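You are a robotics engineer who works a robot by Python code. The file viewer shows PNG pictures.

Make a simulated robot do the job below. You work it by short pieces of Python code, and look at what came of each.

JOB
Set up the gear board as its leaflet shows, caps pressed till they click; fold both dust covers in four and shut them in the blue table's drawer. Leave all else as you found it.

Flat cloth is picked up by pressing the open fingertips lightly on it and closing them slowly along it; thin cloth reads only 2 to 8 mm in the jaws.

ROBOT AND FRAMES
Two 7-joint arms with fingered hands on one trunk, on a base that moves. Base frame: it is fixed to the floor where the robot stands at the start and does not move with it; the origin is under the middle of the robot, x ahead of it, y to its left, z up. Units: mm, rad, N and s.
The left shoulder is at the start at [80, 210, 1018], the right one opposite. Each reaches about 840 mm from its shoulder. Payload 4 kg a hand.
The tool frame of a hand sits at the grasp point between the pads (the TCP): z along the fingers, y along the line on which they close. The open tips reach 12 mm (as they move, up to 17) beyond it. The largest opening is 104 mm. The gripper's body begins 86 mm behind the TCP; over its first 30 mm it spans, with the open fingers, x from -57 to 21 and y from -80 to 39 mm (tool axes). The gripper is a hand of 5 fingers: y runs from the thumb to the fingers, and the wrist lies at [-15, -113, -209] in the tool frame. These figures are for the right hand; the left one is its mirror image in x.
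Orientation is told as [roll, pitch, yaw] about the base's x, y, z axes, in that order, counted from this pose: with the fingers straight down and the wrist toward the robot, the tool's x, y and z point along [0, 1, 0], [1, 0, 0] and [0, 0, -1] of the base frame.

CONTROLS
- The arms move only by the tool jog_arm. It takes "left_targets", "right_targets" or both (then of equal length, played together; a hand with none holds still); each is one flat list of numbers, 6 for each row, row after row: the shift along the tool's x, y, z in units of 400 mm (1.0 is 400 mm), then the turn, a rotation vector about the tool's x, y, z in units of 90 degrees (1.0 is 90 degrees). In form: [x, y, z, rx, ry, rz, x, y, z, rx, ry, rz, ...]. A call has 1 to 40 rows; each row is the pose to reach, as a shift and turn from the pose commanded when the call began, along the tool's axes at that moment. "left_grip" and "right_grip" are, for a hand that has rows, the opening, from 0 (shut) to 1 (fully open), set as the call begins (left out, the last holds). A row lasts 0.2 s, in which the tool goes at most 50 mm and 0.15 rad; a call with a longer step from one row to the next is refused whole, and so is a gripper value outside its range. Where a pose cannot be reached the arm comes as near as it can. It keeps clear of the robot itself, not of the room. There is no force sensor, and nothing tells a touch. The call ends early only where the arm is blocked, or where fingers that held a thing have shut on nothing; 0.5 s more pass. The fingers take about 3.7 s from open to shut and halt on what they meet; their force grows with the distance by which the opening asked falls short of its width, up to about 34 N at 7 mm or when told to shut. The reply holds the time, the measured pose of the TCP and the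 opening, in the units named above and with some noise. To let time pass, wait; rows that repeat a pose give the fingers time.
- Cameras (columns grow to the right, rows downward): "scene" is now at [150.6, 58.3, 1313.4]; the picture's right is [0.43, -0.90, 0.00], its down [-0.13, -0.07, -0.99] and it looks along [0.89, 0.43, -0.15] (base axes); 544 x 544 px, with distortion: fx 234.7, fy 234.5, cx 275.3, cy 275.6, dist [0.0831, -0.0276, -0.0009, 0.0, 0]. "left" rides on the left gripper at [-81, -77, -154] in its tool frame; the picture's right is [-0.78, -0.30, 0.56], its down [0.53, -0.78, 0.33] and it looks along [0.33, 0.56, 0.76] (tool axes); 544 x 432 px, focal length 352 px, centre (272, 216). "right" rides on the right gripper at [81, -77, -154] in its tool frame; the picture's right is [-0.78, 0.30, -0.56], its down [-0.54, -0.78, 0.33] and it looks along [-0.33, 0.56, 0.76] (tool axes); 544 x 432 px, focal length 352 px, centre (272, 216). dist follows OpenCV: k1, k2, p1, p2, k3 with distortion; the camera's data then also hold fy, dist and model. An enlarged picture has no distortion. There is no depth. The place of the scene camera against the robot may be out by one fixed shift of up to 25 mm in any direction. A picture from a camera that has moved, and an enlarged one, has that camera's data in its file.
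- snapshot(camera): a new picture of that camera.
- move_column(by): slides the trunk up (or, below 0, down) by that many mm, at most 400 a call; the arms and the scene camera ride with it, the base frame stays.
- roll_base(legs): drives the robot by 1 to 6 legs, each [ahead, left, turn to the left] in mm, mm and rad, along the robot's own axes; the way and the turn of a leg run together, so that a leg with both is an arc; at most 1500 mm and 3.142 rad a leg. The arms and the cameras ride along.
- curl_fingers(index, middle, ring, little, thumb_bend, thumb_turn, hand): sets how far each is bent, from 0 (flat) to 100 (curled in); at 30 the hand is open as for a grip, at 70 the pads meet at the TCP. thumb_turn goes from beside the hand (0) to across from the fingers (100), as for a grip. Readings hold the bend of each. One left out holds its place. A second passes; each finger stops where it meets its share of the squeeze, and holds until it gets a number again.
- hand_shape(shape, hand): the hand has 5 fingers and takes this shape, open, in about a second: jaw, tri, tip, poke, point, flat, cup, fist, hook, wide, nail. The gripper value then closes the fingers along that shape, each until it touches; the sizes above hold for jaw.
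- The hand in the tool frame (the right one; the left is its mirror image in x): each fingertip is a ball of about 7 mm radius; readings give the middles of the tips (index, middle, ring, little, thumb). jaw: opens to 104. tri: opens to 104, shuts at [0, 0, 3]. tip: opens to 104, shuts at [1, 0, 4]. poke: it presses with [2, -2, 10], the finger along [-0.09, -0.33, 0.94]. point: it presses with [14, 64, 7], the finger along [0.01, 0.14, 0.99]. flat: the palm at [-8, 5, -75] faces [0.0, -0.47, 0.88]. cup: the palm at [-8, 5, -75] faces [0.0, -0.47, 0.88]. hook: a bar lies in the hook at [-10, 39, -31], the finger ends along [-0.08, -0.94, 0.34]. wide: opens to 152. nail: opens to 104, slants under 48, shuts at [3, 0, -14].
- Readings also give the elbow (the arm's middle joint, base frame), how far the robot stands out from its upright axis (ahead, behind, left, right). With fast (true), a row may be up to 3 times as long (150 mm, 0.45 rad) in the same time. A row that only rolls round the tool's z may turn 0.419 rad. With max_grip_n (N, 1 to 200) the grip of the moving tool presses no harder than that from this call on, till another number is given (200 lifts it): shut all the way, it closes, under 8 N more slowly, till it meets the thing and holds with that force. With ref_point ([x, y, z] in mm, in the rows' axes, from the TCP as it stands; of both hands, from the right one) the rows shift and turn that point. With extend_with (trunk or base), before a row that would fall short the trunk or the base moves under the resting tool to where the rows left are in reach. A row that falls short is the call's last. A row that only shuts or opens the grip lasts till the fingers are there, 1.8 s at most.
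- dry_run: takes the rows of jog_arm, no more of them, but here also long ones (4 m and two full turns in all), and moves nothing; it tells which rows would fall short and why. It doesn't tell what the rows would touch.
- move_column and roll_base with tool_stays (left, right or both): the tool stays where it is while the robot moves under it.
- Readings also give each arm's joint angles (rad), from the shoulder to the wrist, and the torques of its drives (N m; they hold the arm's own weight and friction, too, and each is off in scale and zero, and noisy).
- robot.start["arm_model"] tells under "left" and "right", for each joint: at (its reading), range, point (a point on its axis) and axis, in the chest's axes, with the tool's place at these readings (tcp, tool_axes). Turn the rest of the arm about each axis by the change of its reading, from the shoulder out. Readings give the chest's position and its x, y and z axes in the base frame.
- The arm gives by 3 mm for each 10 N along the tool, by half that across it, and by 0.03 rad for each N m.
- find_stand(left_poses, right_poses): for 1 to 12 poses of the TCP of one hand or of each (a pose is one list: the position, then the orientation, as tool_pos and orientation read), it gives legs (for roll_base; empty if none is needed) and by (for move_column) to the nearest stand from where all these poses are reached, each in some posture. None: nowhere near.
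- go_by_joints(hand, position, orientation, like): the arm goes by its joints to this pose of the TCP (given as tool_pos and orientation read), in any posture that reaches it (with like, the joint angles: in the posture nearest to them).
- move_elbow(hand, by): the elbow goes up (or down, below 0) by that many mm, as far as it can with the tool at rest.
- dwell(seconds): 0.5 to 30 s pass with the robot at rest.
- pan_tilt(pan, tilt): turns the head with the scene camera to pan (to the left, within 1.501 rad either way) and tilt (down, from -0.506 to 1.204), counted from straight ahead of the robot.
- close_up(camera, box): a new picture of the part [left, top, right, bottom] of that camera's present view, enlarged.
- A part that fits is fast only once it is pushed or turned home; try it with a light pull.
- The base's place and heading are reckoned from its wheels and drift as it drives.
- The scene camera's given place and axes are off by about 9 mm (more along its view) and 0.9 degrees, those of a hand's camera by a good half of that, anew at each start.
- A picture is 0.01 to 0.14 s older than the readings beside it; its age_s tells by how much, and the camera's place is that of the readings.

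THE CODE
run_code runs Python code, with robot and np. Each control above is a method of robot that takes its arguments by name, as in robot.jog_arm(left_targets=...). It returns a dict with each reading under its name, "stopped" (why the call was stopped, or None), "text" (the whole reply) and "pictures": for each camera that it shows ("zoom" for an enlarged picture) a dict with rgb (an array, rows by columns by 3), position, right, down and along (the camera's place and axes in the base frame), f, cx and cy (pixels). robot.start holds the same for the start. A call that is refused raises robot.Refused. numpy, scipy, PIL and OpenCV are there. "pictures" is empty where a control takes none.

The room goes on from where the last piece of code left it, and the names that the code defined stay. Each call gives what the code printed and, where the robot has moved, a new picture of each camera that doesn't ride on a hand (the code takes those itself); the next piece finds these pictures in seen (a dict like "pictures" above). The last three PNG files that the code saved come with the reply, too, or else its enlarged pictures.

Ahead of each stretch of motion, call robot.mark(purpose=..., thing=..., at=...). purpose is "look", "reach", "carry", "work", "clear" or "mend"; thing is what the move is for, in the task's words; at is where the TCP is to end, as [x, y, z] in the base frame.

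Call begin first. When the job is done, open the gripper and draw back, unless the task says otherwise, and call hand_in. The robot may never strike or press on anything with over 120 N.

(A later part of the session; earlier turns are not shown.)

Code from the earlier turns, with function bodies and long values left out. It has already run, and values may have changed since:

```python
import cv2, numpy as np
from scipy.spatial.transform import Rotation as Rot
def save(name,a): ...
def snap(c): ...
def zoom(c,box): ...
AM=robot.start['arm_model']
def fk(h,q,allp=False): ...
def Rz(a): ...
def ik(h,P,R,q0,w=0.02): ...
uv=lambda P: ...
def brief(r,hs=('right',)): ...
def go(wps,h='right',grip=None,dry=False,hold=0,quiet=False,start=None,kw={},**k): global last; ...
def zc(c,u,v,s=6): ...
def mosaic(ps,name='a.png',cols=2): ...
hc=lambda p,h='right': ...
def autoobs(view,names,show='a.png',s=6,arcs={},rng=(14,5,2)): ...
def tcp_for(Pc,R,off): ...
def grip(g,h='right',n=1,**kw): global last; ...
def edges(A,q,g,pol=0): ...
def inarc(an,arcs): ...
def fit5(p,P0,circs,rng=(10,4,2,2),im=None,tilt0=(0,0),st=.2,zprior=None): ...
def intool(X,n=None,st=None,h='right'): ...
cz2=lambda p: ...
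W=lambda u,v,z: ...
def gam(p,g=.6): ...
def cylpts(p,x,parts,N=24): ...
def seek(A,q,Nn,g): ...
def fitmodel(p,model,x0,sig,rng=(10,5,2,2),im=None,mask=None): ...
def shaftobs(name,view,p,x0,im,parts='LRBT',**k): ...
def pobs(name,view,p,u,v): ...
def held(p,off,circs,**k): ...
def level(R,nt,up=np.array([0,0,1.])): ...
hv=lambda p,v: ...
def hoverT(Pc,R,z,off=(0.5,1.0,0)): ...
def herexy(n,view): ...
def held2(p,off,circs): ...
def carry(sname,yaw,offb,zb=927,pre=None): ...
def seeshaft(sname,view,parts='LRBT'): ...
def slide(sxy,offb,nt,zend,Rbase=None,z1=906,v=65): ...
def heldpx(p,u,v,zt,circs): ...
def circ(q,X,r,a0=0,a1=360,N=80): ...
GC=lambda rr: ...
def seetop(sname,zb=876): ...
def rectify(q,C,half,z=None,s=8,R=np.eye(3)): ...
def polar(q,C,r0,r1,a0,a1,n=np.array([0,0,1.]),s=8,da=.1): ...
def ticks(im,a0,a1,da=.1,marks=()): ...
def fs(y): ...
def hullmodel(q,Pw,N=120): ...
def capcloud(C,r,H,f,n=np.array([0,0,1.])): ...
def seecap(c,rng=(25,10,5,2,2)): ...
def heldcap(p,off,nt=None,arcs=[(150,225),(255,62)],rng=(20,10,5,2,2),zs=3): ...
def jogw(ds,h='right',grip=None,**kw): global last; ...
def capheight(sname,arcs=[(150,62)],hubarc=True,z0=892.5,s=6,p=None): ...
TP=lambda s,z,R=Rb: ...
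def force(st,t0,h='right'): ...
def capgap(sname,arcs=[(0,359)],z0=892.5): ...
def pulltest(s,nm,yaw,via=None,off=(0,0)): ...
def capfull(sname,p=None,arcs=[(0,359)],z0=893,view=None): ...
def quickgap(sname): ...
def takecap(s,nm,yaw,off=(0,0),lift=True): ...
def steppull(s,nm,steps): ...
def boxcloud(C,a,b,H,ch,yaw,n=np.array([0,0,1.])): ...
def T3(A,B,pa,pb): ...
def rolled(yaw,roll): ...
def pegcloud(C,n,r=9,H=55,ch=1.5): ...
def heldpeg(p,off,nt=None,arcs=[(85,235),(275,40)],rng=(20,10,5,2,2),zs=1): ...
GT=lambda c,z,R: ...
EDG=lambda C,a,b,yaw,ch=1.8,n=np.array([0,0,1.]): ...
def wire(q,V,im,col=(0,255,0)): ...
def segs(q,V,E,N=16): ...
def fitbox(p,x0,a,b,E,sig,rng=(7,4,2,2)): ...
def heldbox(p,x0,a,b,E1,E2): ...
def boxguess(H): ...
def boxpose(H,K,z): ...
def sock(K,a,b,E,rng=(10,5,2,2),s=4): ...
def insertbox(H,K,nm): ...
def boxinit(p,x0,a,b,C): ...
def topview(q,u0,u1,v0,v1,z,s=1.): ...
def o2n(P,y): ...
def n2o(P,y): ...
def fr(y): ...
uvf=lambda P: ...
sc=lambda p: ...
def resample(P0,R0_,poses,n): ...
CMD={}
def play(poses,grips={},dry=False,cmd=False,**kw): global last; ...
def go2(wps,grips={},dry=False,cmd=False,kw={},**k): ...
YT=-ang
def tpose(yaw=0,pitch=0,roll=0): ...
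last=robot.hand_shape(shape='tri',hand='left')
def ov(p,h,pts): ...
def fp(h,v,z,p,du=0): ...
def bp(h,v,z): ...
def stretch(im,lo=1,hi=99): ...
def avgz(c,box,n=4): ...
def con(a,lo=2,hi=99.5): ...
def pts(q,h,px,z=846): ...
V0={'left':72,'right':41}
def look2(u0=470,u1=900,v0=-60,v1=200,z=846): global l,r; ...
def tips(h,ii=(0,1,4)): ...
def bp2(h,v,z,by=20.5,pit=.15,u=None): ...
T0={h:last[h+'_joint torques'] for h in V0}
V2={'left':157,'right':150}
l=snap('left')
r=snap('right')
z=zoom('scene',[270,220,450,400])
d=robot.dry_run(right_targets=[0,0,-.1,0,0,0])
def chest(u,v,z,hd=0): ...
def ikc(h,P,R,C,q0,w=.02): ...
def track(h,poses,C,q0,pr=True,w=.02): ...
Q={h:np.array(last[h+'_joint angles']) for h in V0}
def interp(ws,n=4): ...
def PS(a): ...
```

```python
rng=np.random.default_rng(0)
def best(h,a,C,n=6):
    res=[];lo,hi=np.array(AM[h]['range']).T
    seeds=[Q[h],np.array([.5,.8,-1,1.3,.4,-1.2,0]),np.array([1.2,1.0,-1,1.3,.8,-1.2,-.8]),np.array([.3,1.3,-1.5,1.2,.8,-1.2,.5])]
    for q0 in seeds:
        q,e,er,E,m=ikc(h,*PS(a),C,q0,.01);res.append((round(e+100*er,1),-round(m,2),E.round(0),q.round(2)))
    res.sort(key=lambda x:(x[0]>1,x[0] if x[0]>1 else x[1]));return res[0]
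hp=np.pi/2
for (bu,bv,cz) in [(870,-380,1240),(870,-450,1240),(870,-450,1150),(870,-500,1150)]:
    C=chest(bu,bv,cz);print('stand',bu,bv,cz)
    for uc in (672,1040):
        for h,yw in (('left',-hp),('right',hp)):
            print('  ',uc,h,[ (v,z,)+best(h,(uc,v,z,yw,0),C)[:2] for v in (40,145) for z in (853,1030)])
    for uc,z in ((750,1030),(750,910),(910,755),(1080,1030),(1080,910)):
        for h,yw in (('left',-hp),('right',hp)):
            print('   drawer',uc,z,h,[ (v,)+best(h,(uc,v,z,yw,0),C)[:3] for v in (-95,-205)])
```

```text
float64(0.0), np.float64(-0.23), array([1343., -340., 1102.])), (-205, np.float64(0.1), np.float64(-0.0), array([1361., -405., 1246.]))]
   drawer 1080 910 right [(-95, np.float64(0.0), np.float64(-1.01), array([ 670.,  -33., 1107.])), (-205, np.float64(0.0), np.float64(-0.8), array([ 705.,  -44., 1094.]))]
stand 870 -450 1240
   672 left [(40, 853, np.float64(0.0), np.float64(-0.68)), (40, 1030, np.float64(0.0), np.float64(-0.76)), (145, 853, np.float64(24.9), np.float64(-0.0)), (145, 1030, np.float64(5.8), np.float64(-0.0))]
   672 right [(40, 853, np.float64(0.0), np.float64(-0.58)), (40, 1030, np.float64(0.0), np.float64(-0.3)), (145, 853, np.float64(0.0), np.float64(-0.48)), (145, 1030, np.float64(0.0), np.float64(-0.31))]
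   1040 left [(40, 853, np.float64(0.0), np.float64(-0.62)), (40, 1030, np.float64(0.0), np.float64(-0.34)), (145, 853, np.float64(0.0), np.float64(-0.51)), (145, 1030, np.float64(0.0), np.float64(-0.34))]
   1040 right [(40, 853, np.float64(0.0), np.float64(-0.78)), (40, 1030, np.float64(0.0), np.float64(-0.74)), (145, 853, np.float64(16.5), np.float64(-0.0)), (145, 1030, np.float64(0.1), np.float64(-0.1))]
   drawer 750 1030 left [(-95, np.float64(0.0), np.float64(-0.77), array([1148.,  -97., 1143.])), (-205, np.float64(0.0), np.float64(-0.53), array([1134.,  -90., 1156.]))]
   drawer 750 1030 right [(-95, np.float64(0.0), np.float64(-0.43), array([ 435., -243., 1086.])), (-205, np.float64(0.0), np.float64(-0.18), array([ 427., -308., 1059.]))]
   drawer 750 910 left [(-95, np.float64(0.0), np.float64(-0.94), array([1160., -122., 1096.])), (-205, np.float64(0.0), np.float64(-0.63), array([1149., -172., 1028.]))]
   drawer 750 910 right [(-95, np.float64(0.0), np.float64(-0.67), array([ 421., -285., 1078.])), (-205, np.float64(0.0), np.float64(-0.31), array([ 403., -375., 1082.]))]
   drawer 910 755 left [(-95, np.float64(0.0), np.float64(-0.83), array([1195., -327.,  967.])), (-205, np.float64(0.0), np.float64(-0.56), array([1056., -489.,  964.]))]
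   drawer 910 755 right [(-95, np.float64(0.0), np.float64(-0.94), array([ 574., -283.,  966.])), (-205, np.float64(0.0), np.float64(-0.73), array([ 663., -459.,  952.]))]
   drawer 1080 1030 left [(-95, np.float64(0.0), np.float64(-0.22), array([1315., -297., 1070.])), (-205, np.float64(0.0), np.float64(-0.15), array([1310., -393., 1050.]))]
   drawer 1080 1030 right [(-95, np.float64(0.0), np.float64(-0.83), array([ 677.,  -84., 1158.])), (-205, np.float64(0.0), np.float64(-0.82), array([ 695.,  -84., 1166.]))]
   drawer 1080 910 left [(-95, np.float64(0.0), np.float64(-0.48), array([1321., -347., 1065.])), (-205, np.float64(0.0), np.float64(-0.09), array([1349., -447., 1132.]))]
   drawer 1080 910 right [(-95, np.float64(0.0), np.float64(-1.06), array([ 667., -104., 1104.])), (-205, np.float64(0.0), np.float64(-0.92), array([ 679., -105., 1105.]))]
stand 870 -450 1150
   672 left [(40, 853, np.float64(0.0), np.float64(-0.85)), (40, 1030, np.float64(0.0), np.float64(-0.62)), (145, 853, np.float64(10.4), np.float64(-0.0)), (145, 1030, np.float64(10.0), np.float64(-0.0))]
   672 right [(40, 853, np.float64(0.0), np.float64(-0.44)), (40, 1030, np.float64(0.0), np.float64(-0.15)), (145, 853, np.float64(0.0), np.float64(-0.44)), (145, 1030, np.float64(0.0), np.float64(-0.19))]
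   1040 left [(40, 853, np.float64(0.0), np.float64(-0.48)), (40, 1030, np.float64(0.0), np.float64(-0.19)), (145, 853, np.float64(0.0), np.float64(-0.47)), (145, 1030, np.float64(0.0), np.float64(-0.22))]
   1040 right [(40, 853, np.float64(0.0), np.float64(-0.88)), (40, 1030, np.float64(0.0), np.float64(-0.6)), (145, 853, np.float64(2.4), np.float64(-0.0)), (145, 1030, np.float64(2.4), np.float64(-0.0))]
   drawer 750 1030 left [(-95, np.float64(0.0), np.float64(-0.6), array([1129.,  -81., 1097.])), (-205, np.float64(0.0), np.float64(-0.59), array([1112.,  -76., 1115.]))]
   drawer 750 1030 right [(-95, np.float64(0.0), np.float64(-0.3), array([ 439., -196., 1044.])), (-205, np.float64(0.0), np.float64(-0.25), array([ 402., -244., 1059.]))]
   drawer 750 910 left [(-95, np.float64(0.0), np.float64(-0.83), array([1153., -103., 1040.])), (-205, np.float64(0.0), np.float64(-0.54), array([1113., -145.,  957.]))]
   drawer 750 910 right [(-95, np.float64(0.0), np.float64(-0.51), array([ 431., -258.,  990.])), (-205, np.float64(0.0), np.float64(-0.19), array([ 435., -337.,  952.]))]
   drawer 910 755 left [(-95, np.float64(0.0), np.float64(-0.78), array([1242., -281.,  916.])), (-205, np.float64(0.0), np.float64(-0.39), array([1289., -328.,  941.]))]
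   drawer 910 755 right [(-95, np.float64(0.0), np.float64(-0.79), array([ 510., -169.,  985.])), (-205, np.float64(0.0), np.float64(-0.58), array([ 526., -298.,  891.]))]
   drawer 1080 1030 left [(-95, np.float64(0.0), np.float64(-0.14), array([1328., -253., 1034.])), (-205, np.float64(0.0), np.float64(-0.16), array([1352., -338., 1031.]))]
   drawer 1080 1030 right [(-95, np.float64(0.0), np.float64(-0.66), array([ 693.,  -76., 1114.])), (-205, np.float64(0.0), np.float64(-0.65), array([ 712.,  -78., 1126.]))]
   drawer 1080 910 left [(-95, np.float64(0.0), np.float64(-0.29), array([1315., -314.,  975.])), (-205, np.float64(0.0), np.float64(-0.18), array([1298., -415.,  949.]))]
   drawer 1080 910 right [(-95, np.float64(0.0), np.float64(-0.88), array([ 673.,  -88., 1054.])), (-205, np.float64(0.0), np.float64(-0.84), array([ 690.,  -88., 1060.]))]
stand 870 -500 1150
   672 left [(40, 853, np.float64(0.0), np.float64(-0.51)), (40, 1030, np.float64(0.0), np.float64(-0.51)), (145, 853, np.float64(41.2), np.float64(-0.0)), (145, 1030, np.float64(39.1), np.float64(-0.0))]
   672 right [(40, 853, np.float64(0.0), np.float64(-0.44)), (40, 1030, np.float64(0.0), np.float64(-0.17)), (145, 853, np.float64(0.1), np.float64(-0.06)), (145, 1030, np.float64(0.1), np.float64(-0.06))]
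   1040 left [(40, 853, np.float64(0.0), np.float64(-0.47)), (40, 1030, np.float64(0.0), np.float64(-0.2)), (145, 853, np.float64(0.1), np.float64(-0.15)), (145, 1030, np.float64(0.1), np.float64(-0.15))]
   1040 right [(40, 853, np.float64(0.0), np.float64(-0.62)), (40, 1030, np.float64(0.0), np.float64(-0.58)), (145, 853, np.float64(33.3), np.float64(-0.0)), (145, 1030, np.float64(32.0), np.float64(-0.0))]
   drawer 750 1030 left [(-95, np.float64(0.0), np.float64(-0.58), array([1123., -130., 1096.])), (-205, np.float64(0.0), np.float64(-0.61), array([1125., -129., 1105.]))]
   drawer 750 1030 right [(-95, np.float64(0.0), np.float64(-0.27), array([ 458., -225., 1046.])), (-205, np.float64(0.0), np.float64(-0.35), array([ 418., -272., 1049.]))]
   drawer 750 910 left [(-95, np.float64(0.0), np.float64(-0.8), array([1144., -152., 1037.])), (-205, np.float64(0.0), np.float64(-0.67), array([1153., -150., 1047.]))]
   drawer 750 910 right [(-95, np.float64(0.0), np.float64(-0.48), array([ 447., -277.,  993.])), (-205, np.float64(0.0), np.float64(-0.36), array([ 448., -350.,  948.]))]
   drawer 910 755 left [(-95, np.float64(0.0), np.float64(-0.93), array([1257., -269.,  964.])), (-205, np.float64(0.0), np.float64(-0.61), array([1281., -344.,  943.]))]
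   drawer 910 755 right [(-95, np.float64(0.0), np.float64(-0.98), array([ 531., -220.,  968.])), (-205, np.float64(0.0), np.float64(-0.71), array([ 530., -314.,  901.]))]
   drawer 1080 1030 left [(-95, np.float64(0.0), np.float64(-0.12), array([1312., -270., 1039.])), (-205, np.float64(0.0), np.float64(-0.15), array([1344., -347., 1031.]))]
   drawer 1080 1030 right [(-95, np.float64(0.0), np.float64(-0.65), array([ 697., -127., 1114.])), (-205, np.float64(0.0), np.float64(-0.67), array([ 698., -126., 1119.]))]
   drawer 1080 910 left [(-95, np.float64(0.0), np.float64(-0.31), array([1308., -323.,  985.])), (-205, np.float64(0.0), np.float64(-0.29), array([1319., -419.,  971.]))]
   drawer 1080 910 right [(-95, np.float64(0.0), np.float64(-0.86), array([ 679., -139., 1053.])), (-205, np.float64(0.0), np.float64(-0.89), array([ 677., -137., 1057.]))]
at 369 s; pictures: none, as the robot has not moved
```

```python
robot.mark(purpose='clear',thing='light dust cover',at=[822.,51.,946.])
last=robot.move_column(by=90);brief(last,('left','right'))
UD={'left':1188,'right':902};VC=169.4
robot.mark(purpose='reach',thing='dark dust cover',at=[float(x) for x in W(UD['right'],VC,868)])
wps={h:[(W(UD[h]-25,VC,925),tpose(0,0)),(W(UD[h],VC,868),tpose(0,0))] for h in UD}
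t=go2(wps,dry=True);print(t)
if t.startswith('every'):
    go2(wps,grips={'left':.39,'right':.39})
    for h in UD: print(h,tips(h),uvf(np.array(last[h+'_elbow'])))
    l=snap('left');r=snap('right')
    mosaic([topview(hc(l,'left'),840,1270,-20,360,841.3,1.3),topview(hc(r,'right'),840,1270,-20,360,841.3,1.3)],'a.png',2)
    mosaic([gam(l['rgb']),gam(r['rgb'])],'b.png',2)
```

```text
left pos [882.9, 256.4, 942.7] ori [-0.002, 0.152, -0.558] w 26.4 elbow [746.0, 603.0, 1125.0] stopped None t 371.0
right pos [822.3, 50.8, 943.3] ori [0.003, 0.15, 0.049] w 26.2 elbow [461.0, 97.0, 1075.0] stopped None t 371.0
every row is in reach
left fingertips at the last pose, as now bent (base frame): [[1032.0, 630.0, 864.0], [1036.0, 647.0, 864.0], [1014.0, 670.0, 924.0], [1015.0, 682.0, 930.0], [994.0, 649.0, 865.0]]
right fingertips at the last pose, as now bent (base frame): [[965.0, 370.0, 865.0], [961.0, 352.0, 865.0], [930.0, 344.0, 924.0], [927.0, 334.0, 931.0], [923.0, 372.0, 865.0]]
left pos [1015.2, 643.7, 868.6] ori [-0.003, -0.003, -0.255] w 39.2 elbow [617.0, 768.0, 1063.0] stopped None t 374.8
right pos [943.9, 366.5, 868.8] ori [0.0, -0.003, -0.257] w 39.4 elbow [588.0, 197.0, 1082.0] stopped None t 374.8
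left [array([1178.9,  195.4,  864.4]), array([1197.7,  195.8,  864.8]), array([1188.3,  140.1,  865.5])] [1207.5   -248.583]
right [array([910.9, 197.5, 865.6]), array([893.6, 197. , 865.7]), array([903.3, 141.7, 865.7])] [ 647.93  -131.268]
at 375 s; pictures: scene, a.png, b.png
```

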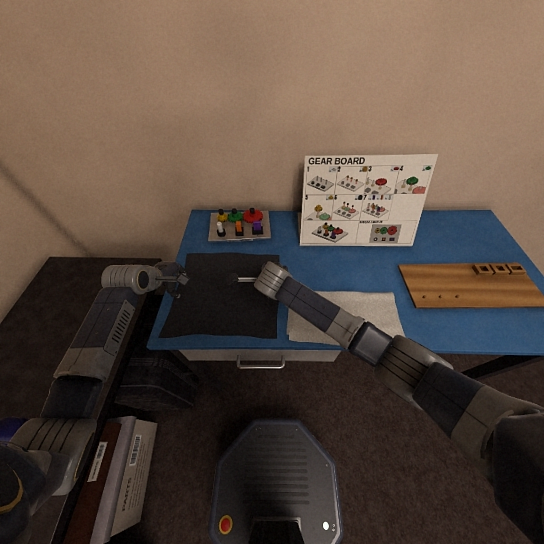

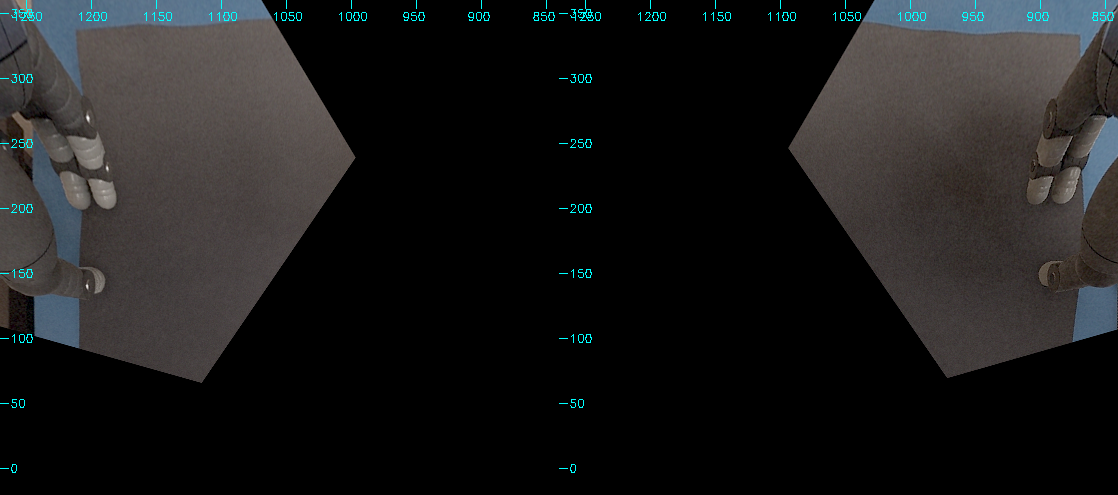

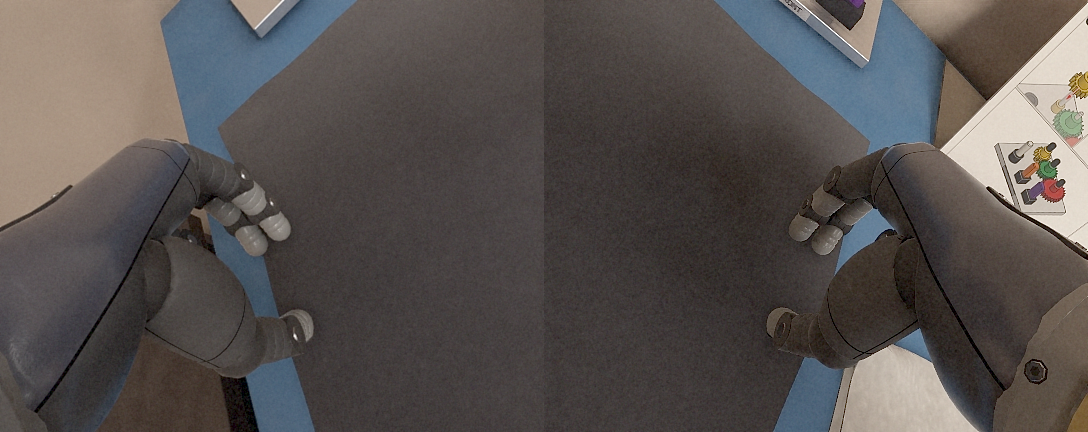

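```python
UD={'left':1182,'right':902};VD={'left':172,'right':170.5}
robot.mark(purpose='reach',thing='dark dust cover',at=[float(x) for x in W(UD['right'],VD['right'],850)])
T0={h:last[h+'_joint torques'] for h in UD}
play({h:[(W(UD[h],VD[h],z),tpose(0,0)) for z in (862,856,852,849.5)] for h in UD},cmd=True)
for h in UD: print(h,force(last,T0[h],h),tips(h))
```

```text
left pos [1016.0, 636.5, 853.1] ori [-0.003, -0.007, -0.255] w 40.5 elbow [618.0, 763.0, 1061.0] stopped None t 376.0
right pos [945.1, 365.9, 852.8] ori [0.002, -0.005, -0.255] w 39.6 elbow [590.0, 198.0, 1083.0] stopped None t 376.0
left (array([ 0.716, -1.068,  4.329]), array([-0.1,  0.6,  0.2, -0.6,  0.2, -0. , -0.1])) [array([1172.2,  198. ,  849. ]), array([1191. ,  198.5,  849.4]), array([1181.5,  142.7,  849.9])]
right (array([-0.303, -0.444,  4.183]), array([-0.5,  0.9, -0. , -0.8,  0.1, -0.1, -0. ])) [array([910.6, 198.8, 849.7]), array([893.3, 198.3, 849.7]), array([903. , 143. , 849.7])]
at 376 s; pictures: scene
```

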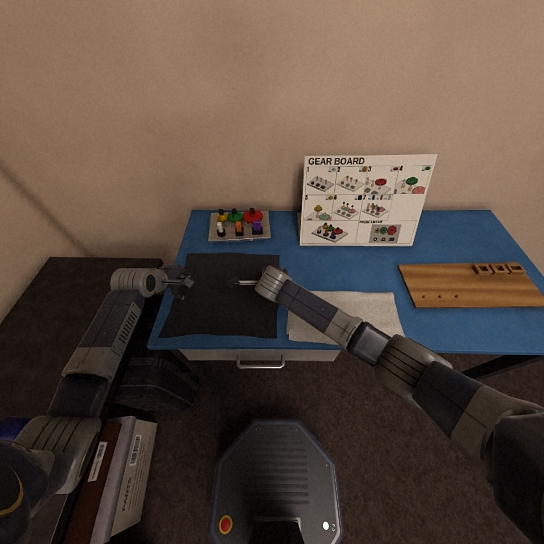

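```python
robot.mark(purpose='reach',thing='dark dust cover: pinch the centre line',at=[float(x) for x in W(UD['right'],VD['right'],850)])
play({h:[CMD[h]]*2 for h in UD},grips={'left':0,'right':0},cmd=True)
for h in UD: print(h,force(last,T0[h],h),tips(h))
l=snap('left');r=snap('right');z=zoom('scene',[140,220,310,380])
mosaic([gam(l['rgb']),gam(r['rgb'])],'b.png',2);save('a.png',gam(z['rgb']))
```

```text
left pos [1015.9, 636.1, 854.0] ori [-0.005, -0.009, -0.255] w 0.0 elbow [618.0, 763.0, 1061.0] stopped None t 378.9
right pos [944.9, 365.7, 851.9] ori [0.002, -0.005, -0.255] w 0.0 elbow [590.0, 198.0, 1083.0] stopped None t 378.9
left (array([ 1.337, -1.254,  5.72 ]), array([-0.3,  1. , -0.4, -0.6,  0.1, -0.1, -0. ])) [array([1171.9,  172.8,  849.8]), array([1189.8,  174. ,  849.6]), array([1180.9,  160. ,  850.1])]
right (array([0.344, 0.073, 2.416]), array([-0.3,  0.6,  0. , -0.5,  0.1, -0.1,  0.1])) [array([910.7, 169.2, 848.6]), array([893.3, 169.9, 849.1]), array([902.2, 171.4, 850.9])]
at 379 s; pictures: scene, b.png, a.png
```

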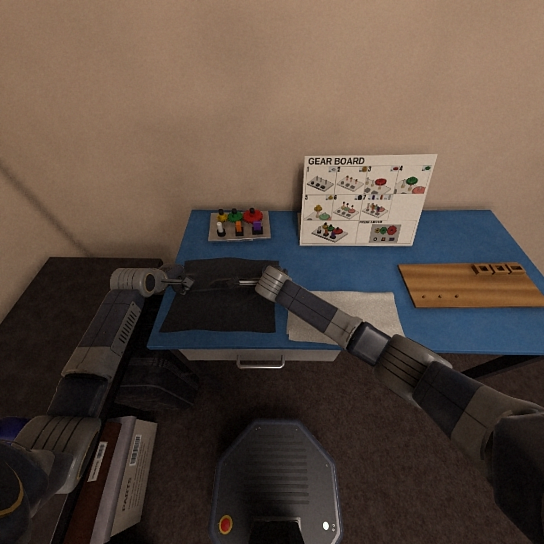

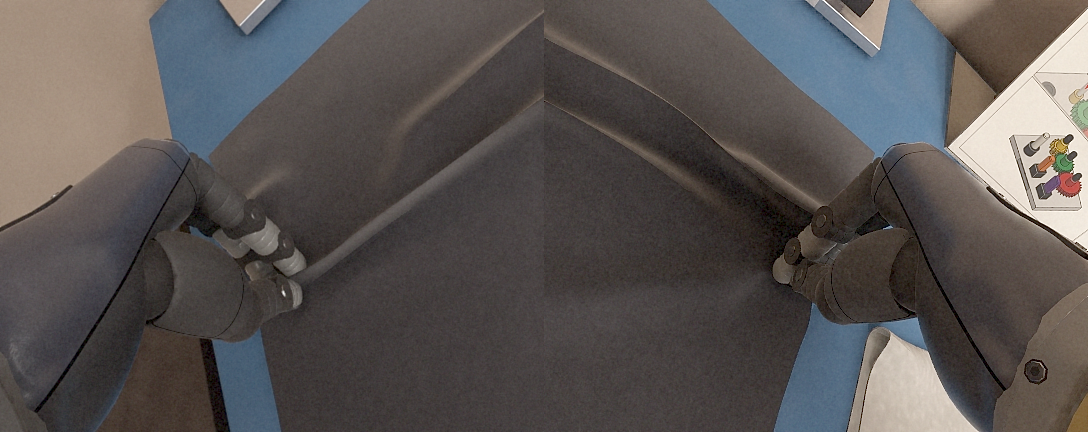

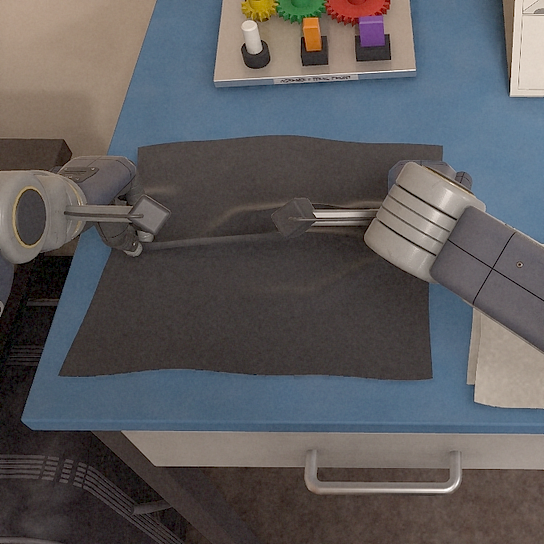

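```python
za=avgz('right',[150,150,350,320]);zb=avgz('left',[200,170,400,340]);zs=avgz('scene',[150,240,310,360])
mosaic([con(za['rgb'],1,97),con(zb['rgb'],1,97)],'a.png',2)
t=topview(sc(zs),840,1270,-30,360,841.3,2);save('b.png',con(t,1,80))
for h in UD: print(last[h+'_bend'],last[h+'_fingertips'])
```

```text
code28:6: RuntimeWarning: invalid value encountered in power
  return (255*(a/255.)**g).astype(np.uint8)
code28:6: RuntimeWarning: invalid value encountered in cast
  return (255*(a/255.)**g).astype(np.uint8)
[70.0, 71.0, 100.0, 100.0, 70.0, 100.0] [[-9.6, 2.0, 4.3], [8.3, 3.2, 4.4], [25.1, -7.0, -61.8], [36.2, -8.1, -67.3], [-0.5, -10.8, 3.8]]
[71.0, 72.0, 100.0, 100.0, 70.0, 100.0] [[8.8, -1.7, 3.3], [-8.6, -1.1, 2.8], [-24.5, -8.1, -62.0], [-35.6, -6.8, -68.7], [0.3, 0.5, 1.0]]
at 379 s; pictures: a.png, b.png
```

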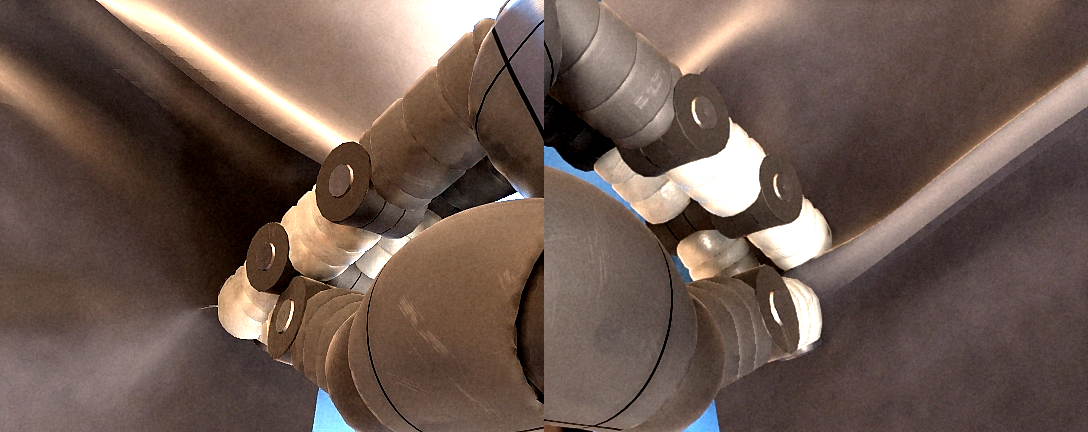

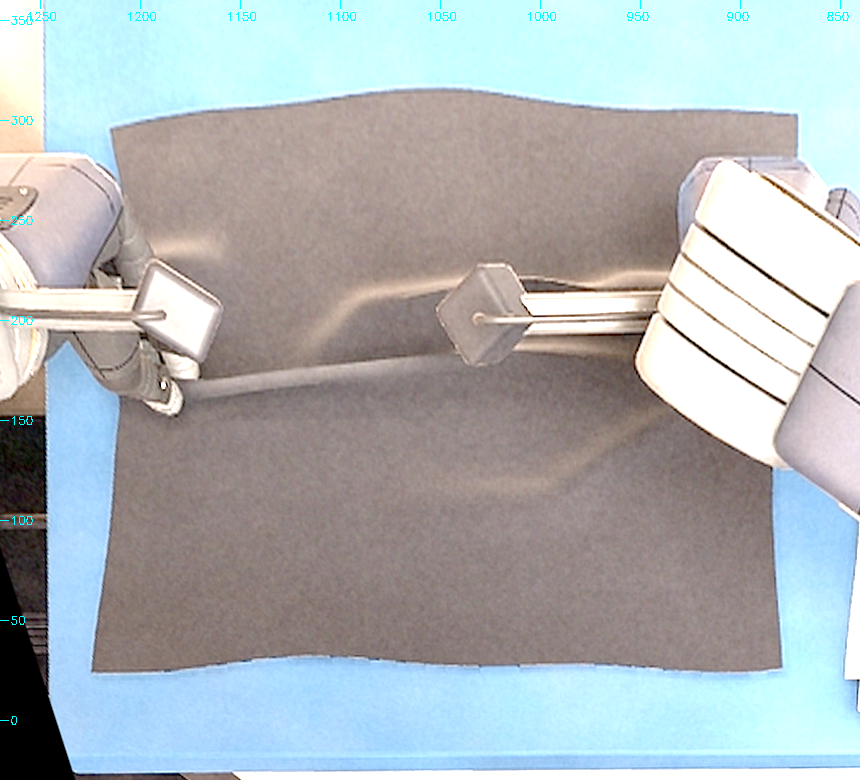

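```python
robot.mark(purpose='mend',thing='dark dust cover: draw the stray ridge flat',at=[float(x) for x in W(902,128,850)])
go([(W(902,128,849.5),tpose(0,0))],'right',start=CMD['right'],v=70);CMD['right']=(W(902,128,849.5),tpose(0,0))
r1=snap('right')
play({'right':[(W(902,128,z),tpose(0,0)) for z in (855,865,874)]},cmd=True)
r2=snap('right');mosaic([con(r1['rgb'],1,90),con(r2['rgb'],1,90)],'a.png',2)
zs=avgz('scene',[150,240,310,360]);zs['rgb']=np.clip(zs['rgb'],0,255).astype(np.uint8)
t=topview(sc(zs),840,1270,-30,360,841.3,2);save('b.png',con(t,1,80))
```

```text
right pos [903.6, 376.9, 852.0] ori [0.002, -0.005, -0.257] w 0.0 elbow [557.0, 197.0, 1065.0] stopped None t 380.2
right pos [902.8, 375.9, 874.4] ori [0.002, -0.003, -0.257] w 0.0 elbow [559.0, 195.0, 1066.0] stopped None t 381.5
at 382 s; pictures: scene, a.png, b.png
```

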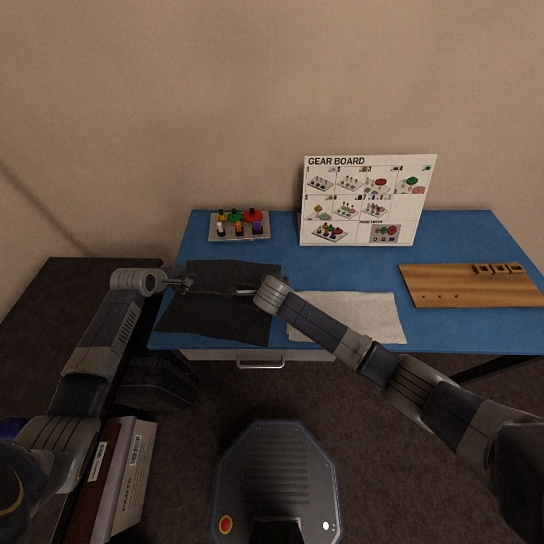

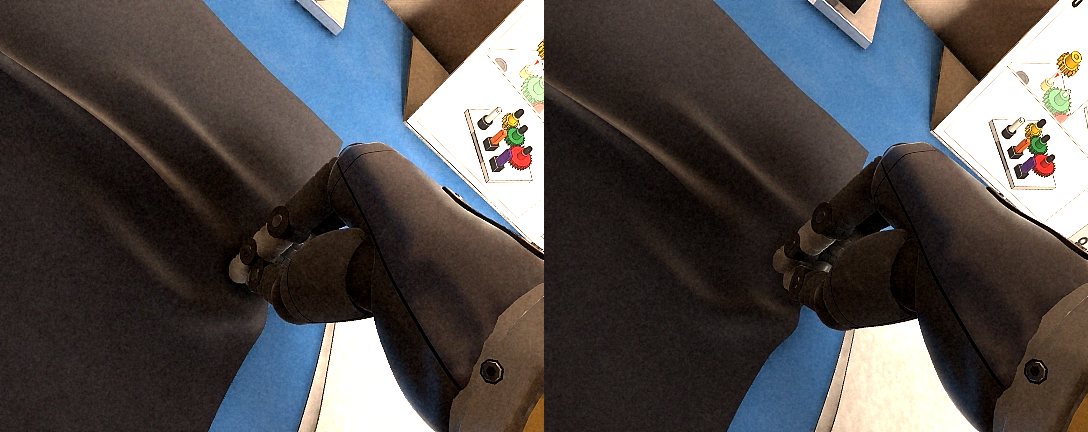

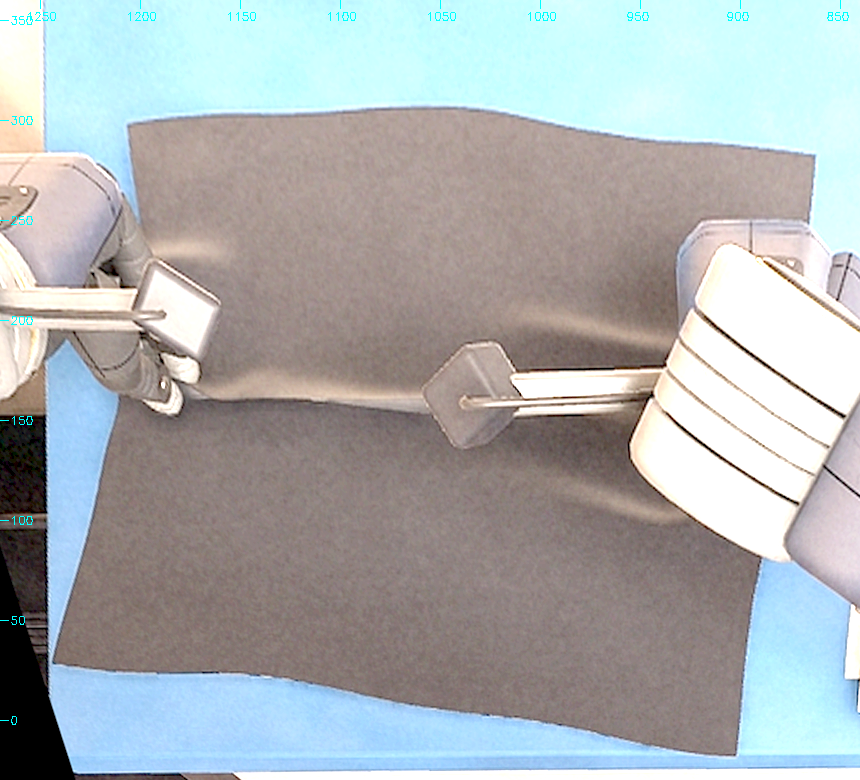

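```python
UD['right']=909;VD['right']=137;YD={'left':0,'right':-.11}
robot.mark(purpose='mend',thing='dark dust cover: pinch the centre line again',at=[float(x) for x in W(909,137,850)])
P,R=CMD['right'];tg=(W(909,137,868),tpose(-.11,0))
play({'right':resample(P,R,[tg],5)},grips={'right':.39},cmd=True)
print(tips('right'))
r2=avgz('right',[0,0,544,432]);r2['rgb']=np.clip(r2['rgb'],0,255).astype(np.uint8)
mosaic([con(r2['rgb'],1,90),con(topview(hc(r2,'right'),830,1100,-20,310,841.3,1.5),30,90)],'a.png',2)
```

```text
right pos [913.9, 381.3, 868.9] ori [-0.002, 0.0, -0.37] w 41.4 elbow [580.0, 205.0, 1075.0] stopped None t 383.0
[array([914.1, 164.5, 864.7]), array([897.7, 163.5, 865.8]), array([912.9, 109.1, 866.9])]
at 383 s; pictures: scene, a.png
```

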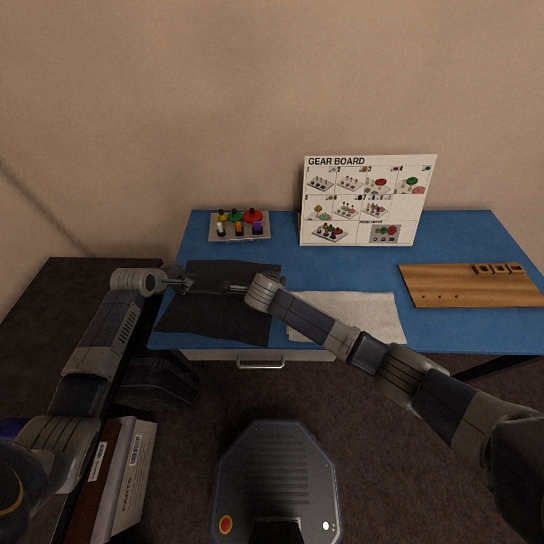

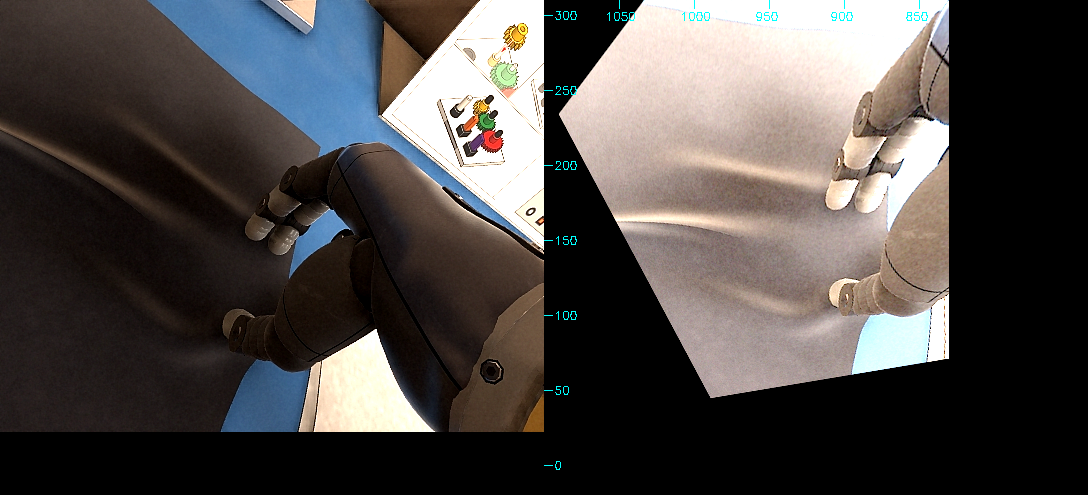

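```python
T0['right']=last['right_joint torques']
play({'right':[(W(908,138,z),tpose(-.11,0)) for z in (861,855,852,850.5)]},cmd=True)
print(force(last,T0['right'],'right'),tips('right'))
play({'right':[CMD['right']]*2},grips={'right':0},cmd=True,max_grip_n=5)
print(force(last,T0['right'],'right'),tips('right'),last['right_bend'],last['right_fingertips'])
za=avgz('right',[130,130,370,330]);save('a.png',con(za['rgb'],1,97))
```

```text
right pos [914.4, 379.6, 853.0] ori [-0.002, -0.004, -0.368] w 41.4 elbow [577.0, 206.0, 1074.0] stopped None t 383.9
(array([-0.08 , -0.703,  3.865]), array([-0.2,  0. , -0.2, -0.1, -0.1, -0. ,  0. ])) [array([912.6, 165.4, 848.9]), array([896.2, 164.4, 850. ]), array([911.3, 110. , 850.9])]
right pos [914.6, 380.2, 854.3] ori [0.0, -0.002, -0.367] w 0.0 elbow [578.0, 206.0, 1074.0] stopped None t 386.6
(array([-0.778,  0.906,  5.736]), array([ 0.1, -0.1, -0.3,  0.1, -0. ,  0. , -0. ])) [array([916.4, 142.7, 849.8]), array([898.4, 144.2, 849.2]), array([908.5, 129.3, 850.6])] [70.0, 69.0, 99.0, 100.0, 70.0, 100.0] [[8.6, 3.8, 4.5], [-9.1, 7.3, 5.1], [-24.3, -6.7, -62.3], [-36.0, -6.7, -67.3], [-0.7, -8.6, 3.7]]
at 387 s; pictures: scene, a.png
```

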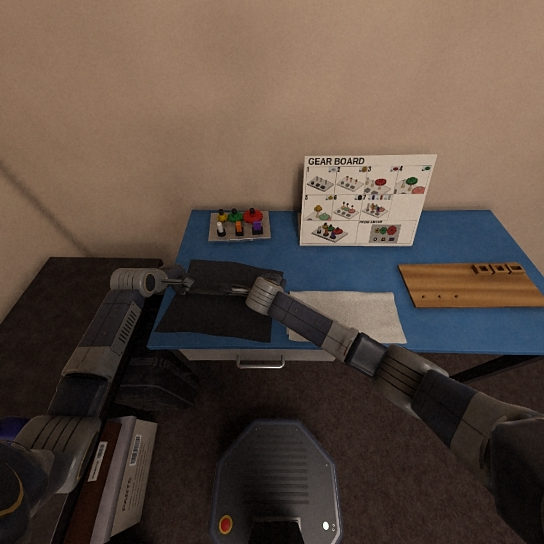

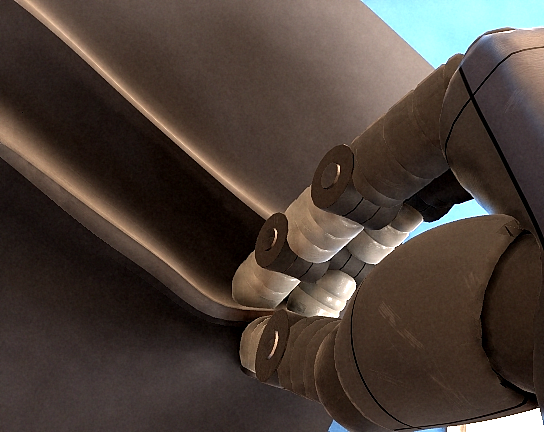

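```python
zs=avgz('scene',[150,240,310,360]);zs['rgb']=np.clip(zs['rgb'],0,255).astype(np.uint8)
save('c.png',con(topview(sc(zs),840,1270,-30,360,841.3,1.6),1,80))
sep=np.hypot(1181-908,170-138);print(sep)
UL={'left':1182,'right':1182-sep-1}
robot.mark(purpose='work',thing='dark dust cover: fold in half',at=[float(x) for x in W(UL['right'],190,1010)])
wps={'left':[(W(1182,172,890),tpose(0,0)),(W(UL['left'],190,1012),tpose(0,-.15))],'right':[(W(907.5,148,890),tpose(-.08,0)),(W(UL['right'],190,1012),tpose(0,-.15))]}
t=go2(wps,dry=True,cmd=True);print(t)
if t.startswith('every'):
    go2(wps,cmd=True,v=100)
    for h in UD: print(h,last[h+'_fingertips'])
    l=snap('left');r=snap('right');z=zoom('scene',[120,170,330,380])
    mosaic([gam(l['rgb']),gam(r['rgb'])],'b.png',2);save('a.png',gam(z['rgb']))
```

```text
274.86905973572215
every row is in reach
left fingertips at the last pose, as now bent (base frame): [[1033.0, 624.0, 1009.0], [1039.0, 641.0, 1009.0], [1025.0, 661.0, 1077.0], [1027.0, 673.0, 1081.0], [1023.0, 636.0, 1007.0]]
right fingertips at the last pose, as now bent (base frame): [[971.0, 373.0, 1009.0], [969.0, 354.0, 1009.0], [942.0, 345.0, 1073.0], [939.0, 335.0, 1078.0], [956.0, 367.0, 1007.0]]
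left pos [1032.8, 633.1, 1013.0] ori [-0.009, -0.147, -0.251] w 0.0 elbow [642.0, 791.0, 1083.0] stopped None t 389.2
right pos [964.3, 365.2, 1013.2] ori [-0.005, -0.152, -0.258] w 0.0 elbow [618.0, 186.0, 1107.0] stopped None t 389.2
left [[-10.6, 1.2, 4.0], [8.6, 2.3, 4.7], [26.0, -5.2, -65.7], [36.7, -5.1, -70.2], [0.2, -10.9, 4.5]]
right [[8.6, 3.8, 4.5], [-9.1, 7.3, 5.1], [-25.5, -4.9, -64.3], [-37.3, -6.6, -68.8], [-0.6, -8.2, 3.8]]
at 390 s; pictures: scene, c.png, b.png, a.png
```

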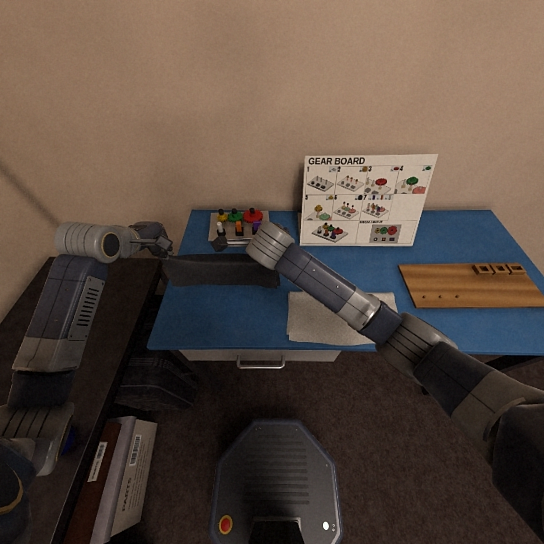

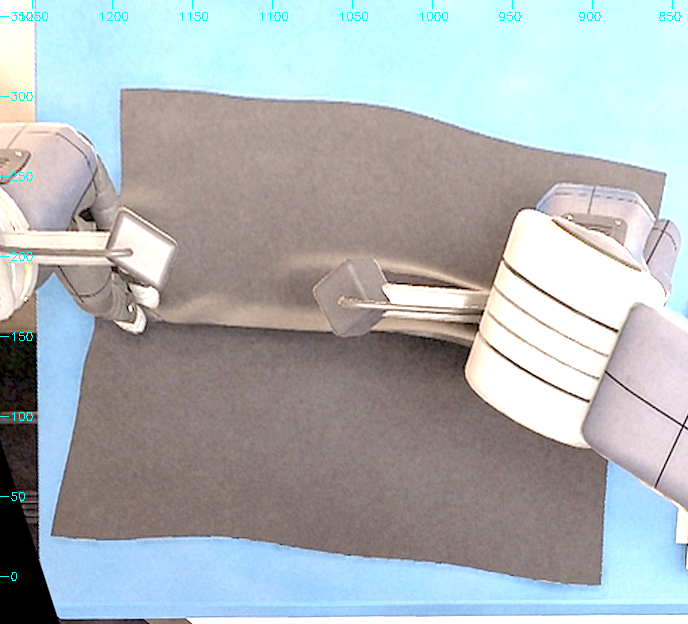

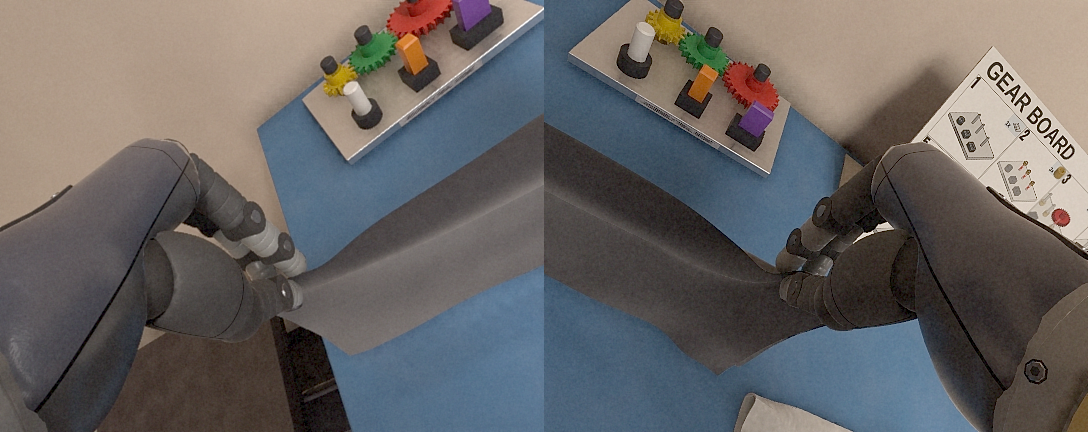

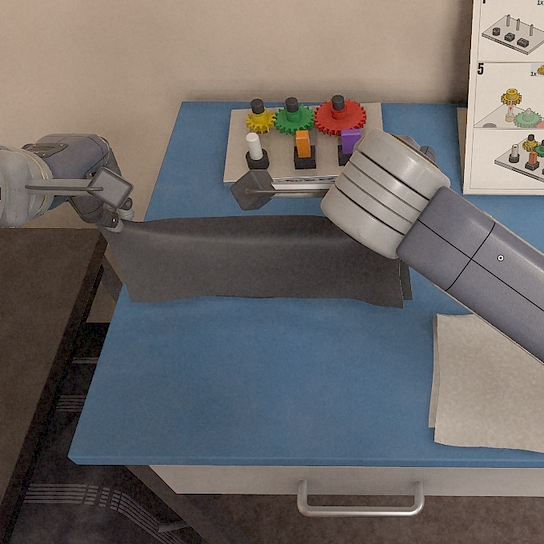

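```python
robot.mark(purpose='work',thing='dark dust cover: lay it down folded in half',at=[float(x) for x in W(UL['right'],28,864)])
wps={h:[(W(UL[h],150,987),tpose(0,-.2)),(W(UL[h],55,885),tpose(0,-.4)),(W(UL[h],26,864),tpose(0,-.42))] for h in UD}
t=go2(wps,dry=True,cmd=True);print(t)
if t.startswith('every'):
    go2(wps,cmd=True,v=90,blend=25)
    for h in UD: print(h,last[h+'_fingertips'])
    l=snap('left');r=snap('right');z=zoom('scene',[130,230,320,390])
    mosaic([gam(l['rgb']),gam(r['rgb'])],'b.png',2);save('a.png',gam(z['rgb']))
```

```text
every row is in reach
left fingertips at the last pose, as now bent (base frame): [[875.0, 663.0, 861.0], [880.0, 682.0, 861.0], [850.0, 707.0, 922.0], [852.0, 718.0, 926.0], [866.0, 676.0, 856.0]]
right fingertips at the last pose, as now bent (base frame): [[814.0, 414.0, 862.0], [812.0, 396.0, 862.0], [770.0, 391.0, 920.0], [764.0, 380.0, 925.0], [801.0, 408.0, 857.0]]
left pos [874.3, 674.2, 864.1] ori [-0.003, -0.416, -0.257] w 0.0 elbow [479.0, 535.0, 1062.0] stopped None t 393.6
right pos [805.9, 406.4, 864.4] ori [-0.003, -0.422, -0.257] w 0.0 elbow [369.0, 274.0, 1037.0] stopped None t 393.6
left [[-10.6, 1.2, 4.0], [8.6, 2.3, 4.7], [26.0, -5.2, -65.7], [36.7, -5.1, -70.2], [0.2, -10.9, 4.5]]
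right [[8.6, 3.8, 4.5], [-9.1, 7.3, 5.1], [-25.5, -4.9, -64.3], [-37.3, -6.6, -68.8], [-0.6, -8.2, 3.8]]
at 394 s; pictures: scene, b.png, a.png
```

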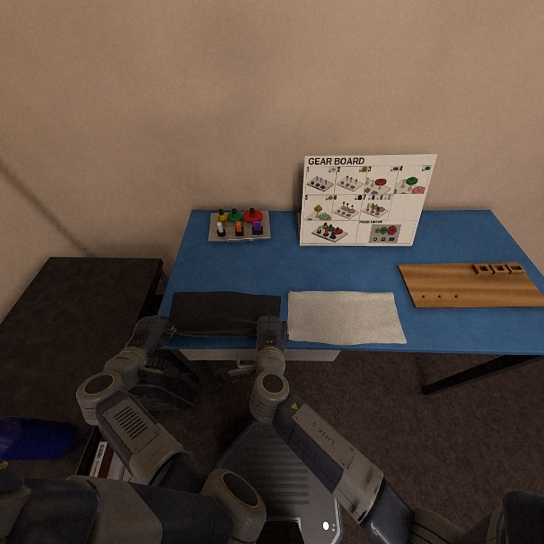

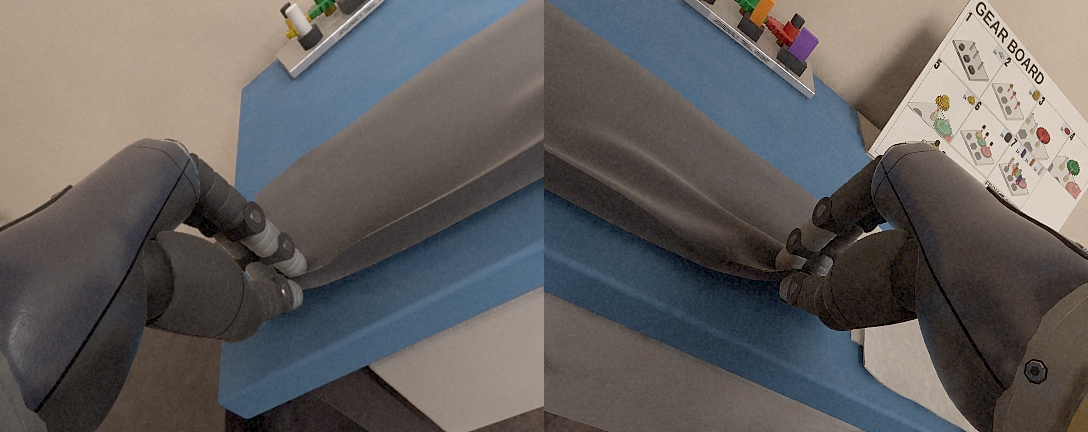

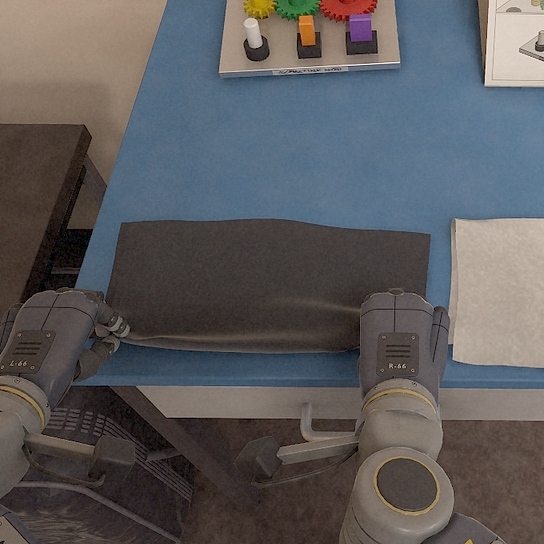

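```python
robot.mark(purpose='clear',thing='dark dust cover',at=[float(x) for x in W(UL['right'],-45,960)])
play({h:[(W(UL[h],25,866),tpose(0,-.42))] for h in UD},grips={'left':.2,'right':.2},cmd=True)
wps={h:[(W(UL[h],8,895),tpose(0,-.42)),(W(UL[h]-(20 if h=='left' else 0),-50,950),tpose(0,-.3))] for h in UD}
go2(wps,cmd=True,v=120,blend=20)
l=snap('left');r=snap('right');zs=avgz('scene',[130,250,340,400]);zs['rgb']=np.clip(zs['rgb'],0,255).astype(np.uint8)
mosaic([gam(l['rgb']),gam(r['rgb'])],'b.png',2);save('a.png',gam(zs['rgb']))
save('c.png',con(topview(sc(zs),840,1270,-30,220,843,2),1,80))
```

```text
left pos [873.3, 674.6, 866.3] ori [-0.005, -0.416, -0.257] w 19.4 elbow [478.0, 534.0, 1063.0] stopped None t 394.9
right pos [805.1, 406.8, 865.9] ori [-0.003, -0.422, -0.257] w 17.8 elbow [368.0, 274.0, 1037.0] stopped None t 394.9
left pos [795.5, 674.5, 950.5] ori [-0.004, -0.302, -0.251] w 20.2 elbow [449.0, 496.0, 1092.0] stopped None t 397.5
right pos [732.4, 426.3, 949.9] ori [0.0, -0.304, -0.255] w 21.3 elbow [308.0, 304.0, 1059.0] stopped None t 397.5
at 397 s; pictures: scene, b.png, a.png, c.png
```

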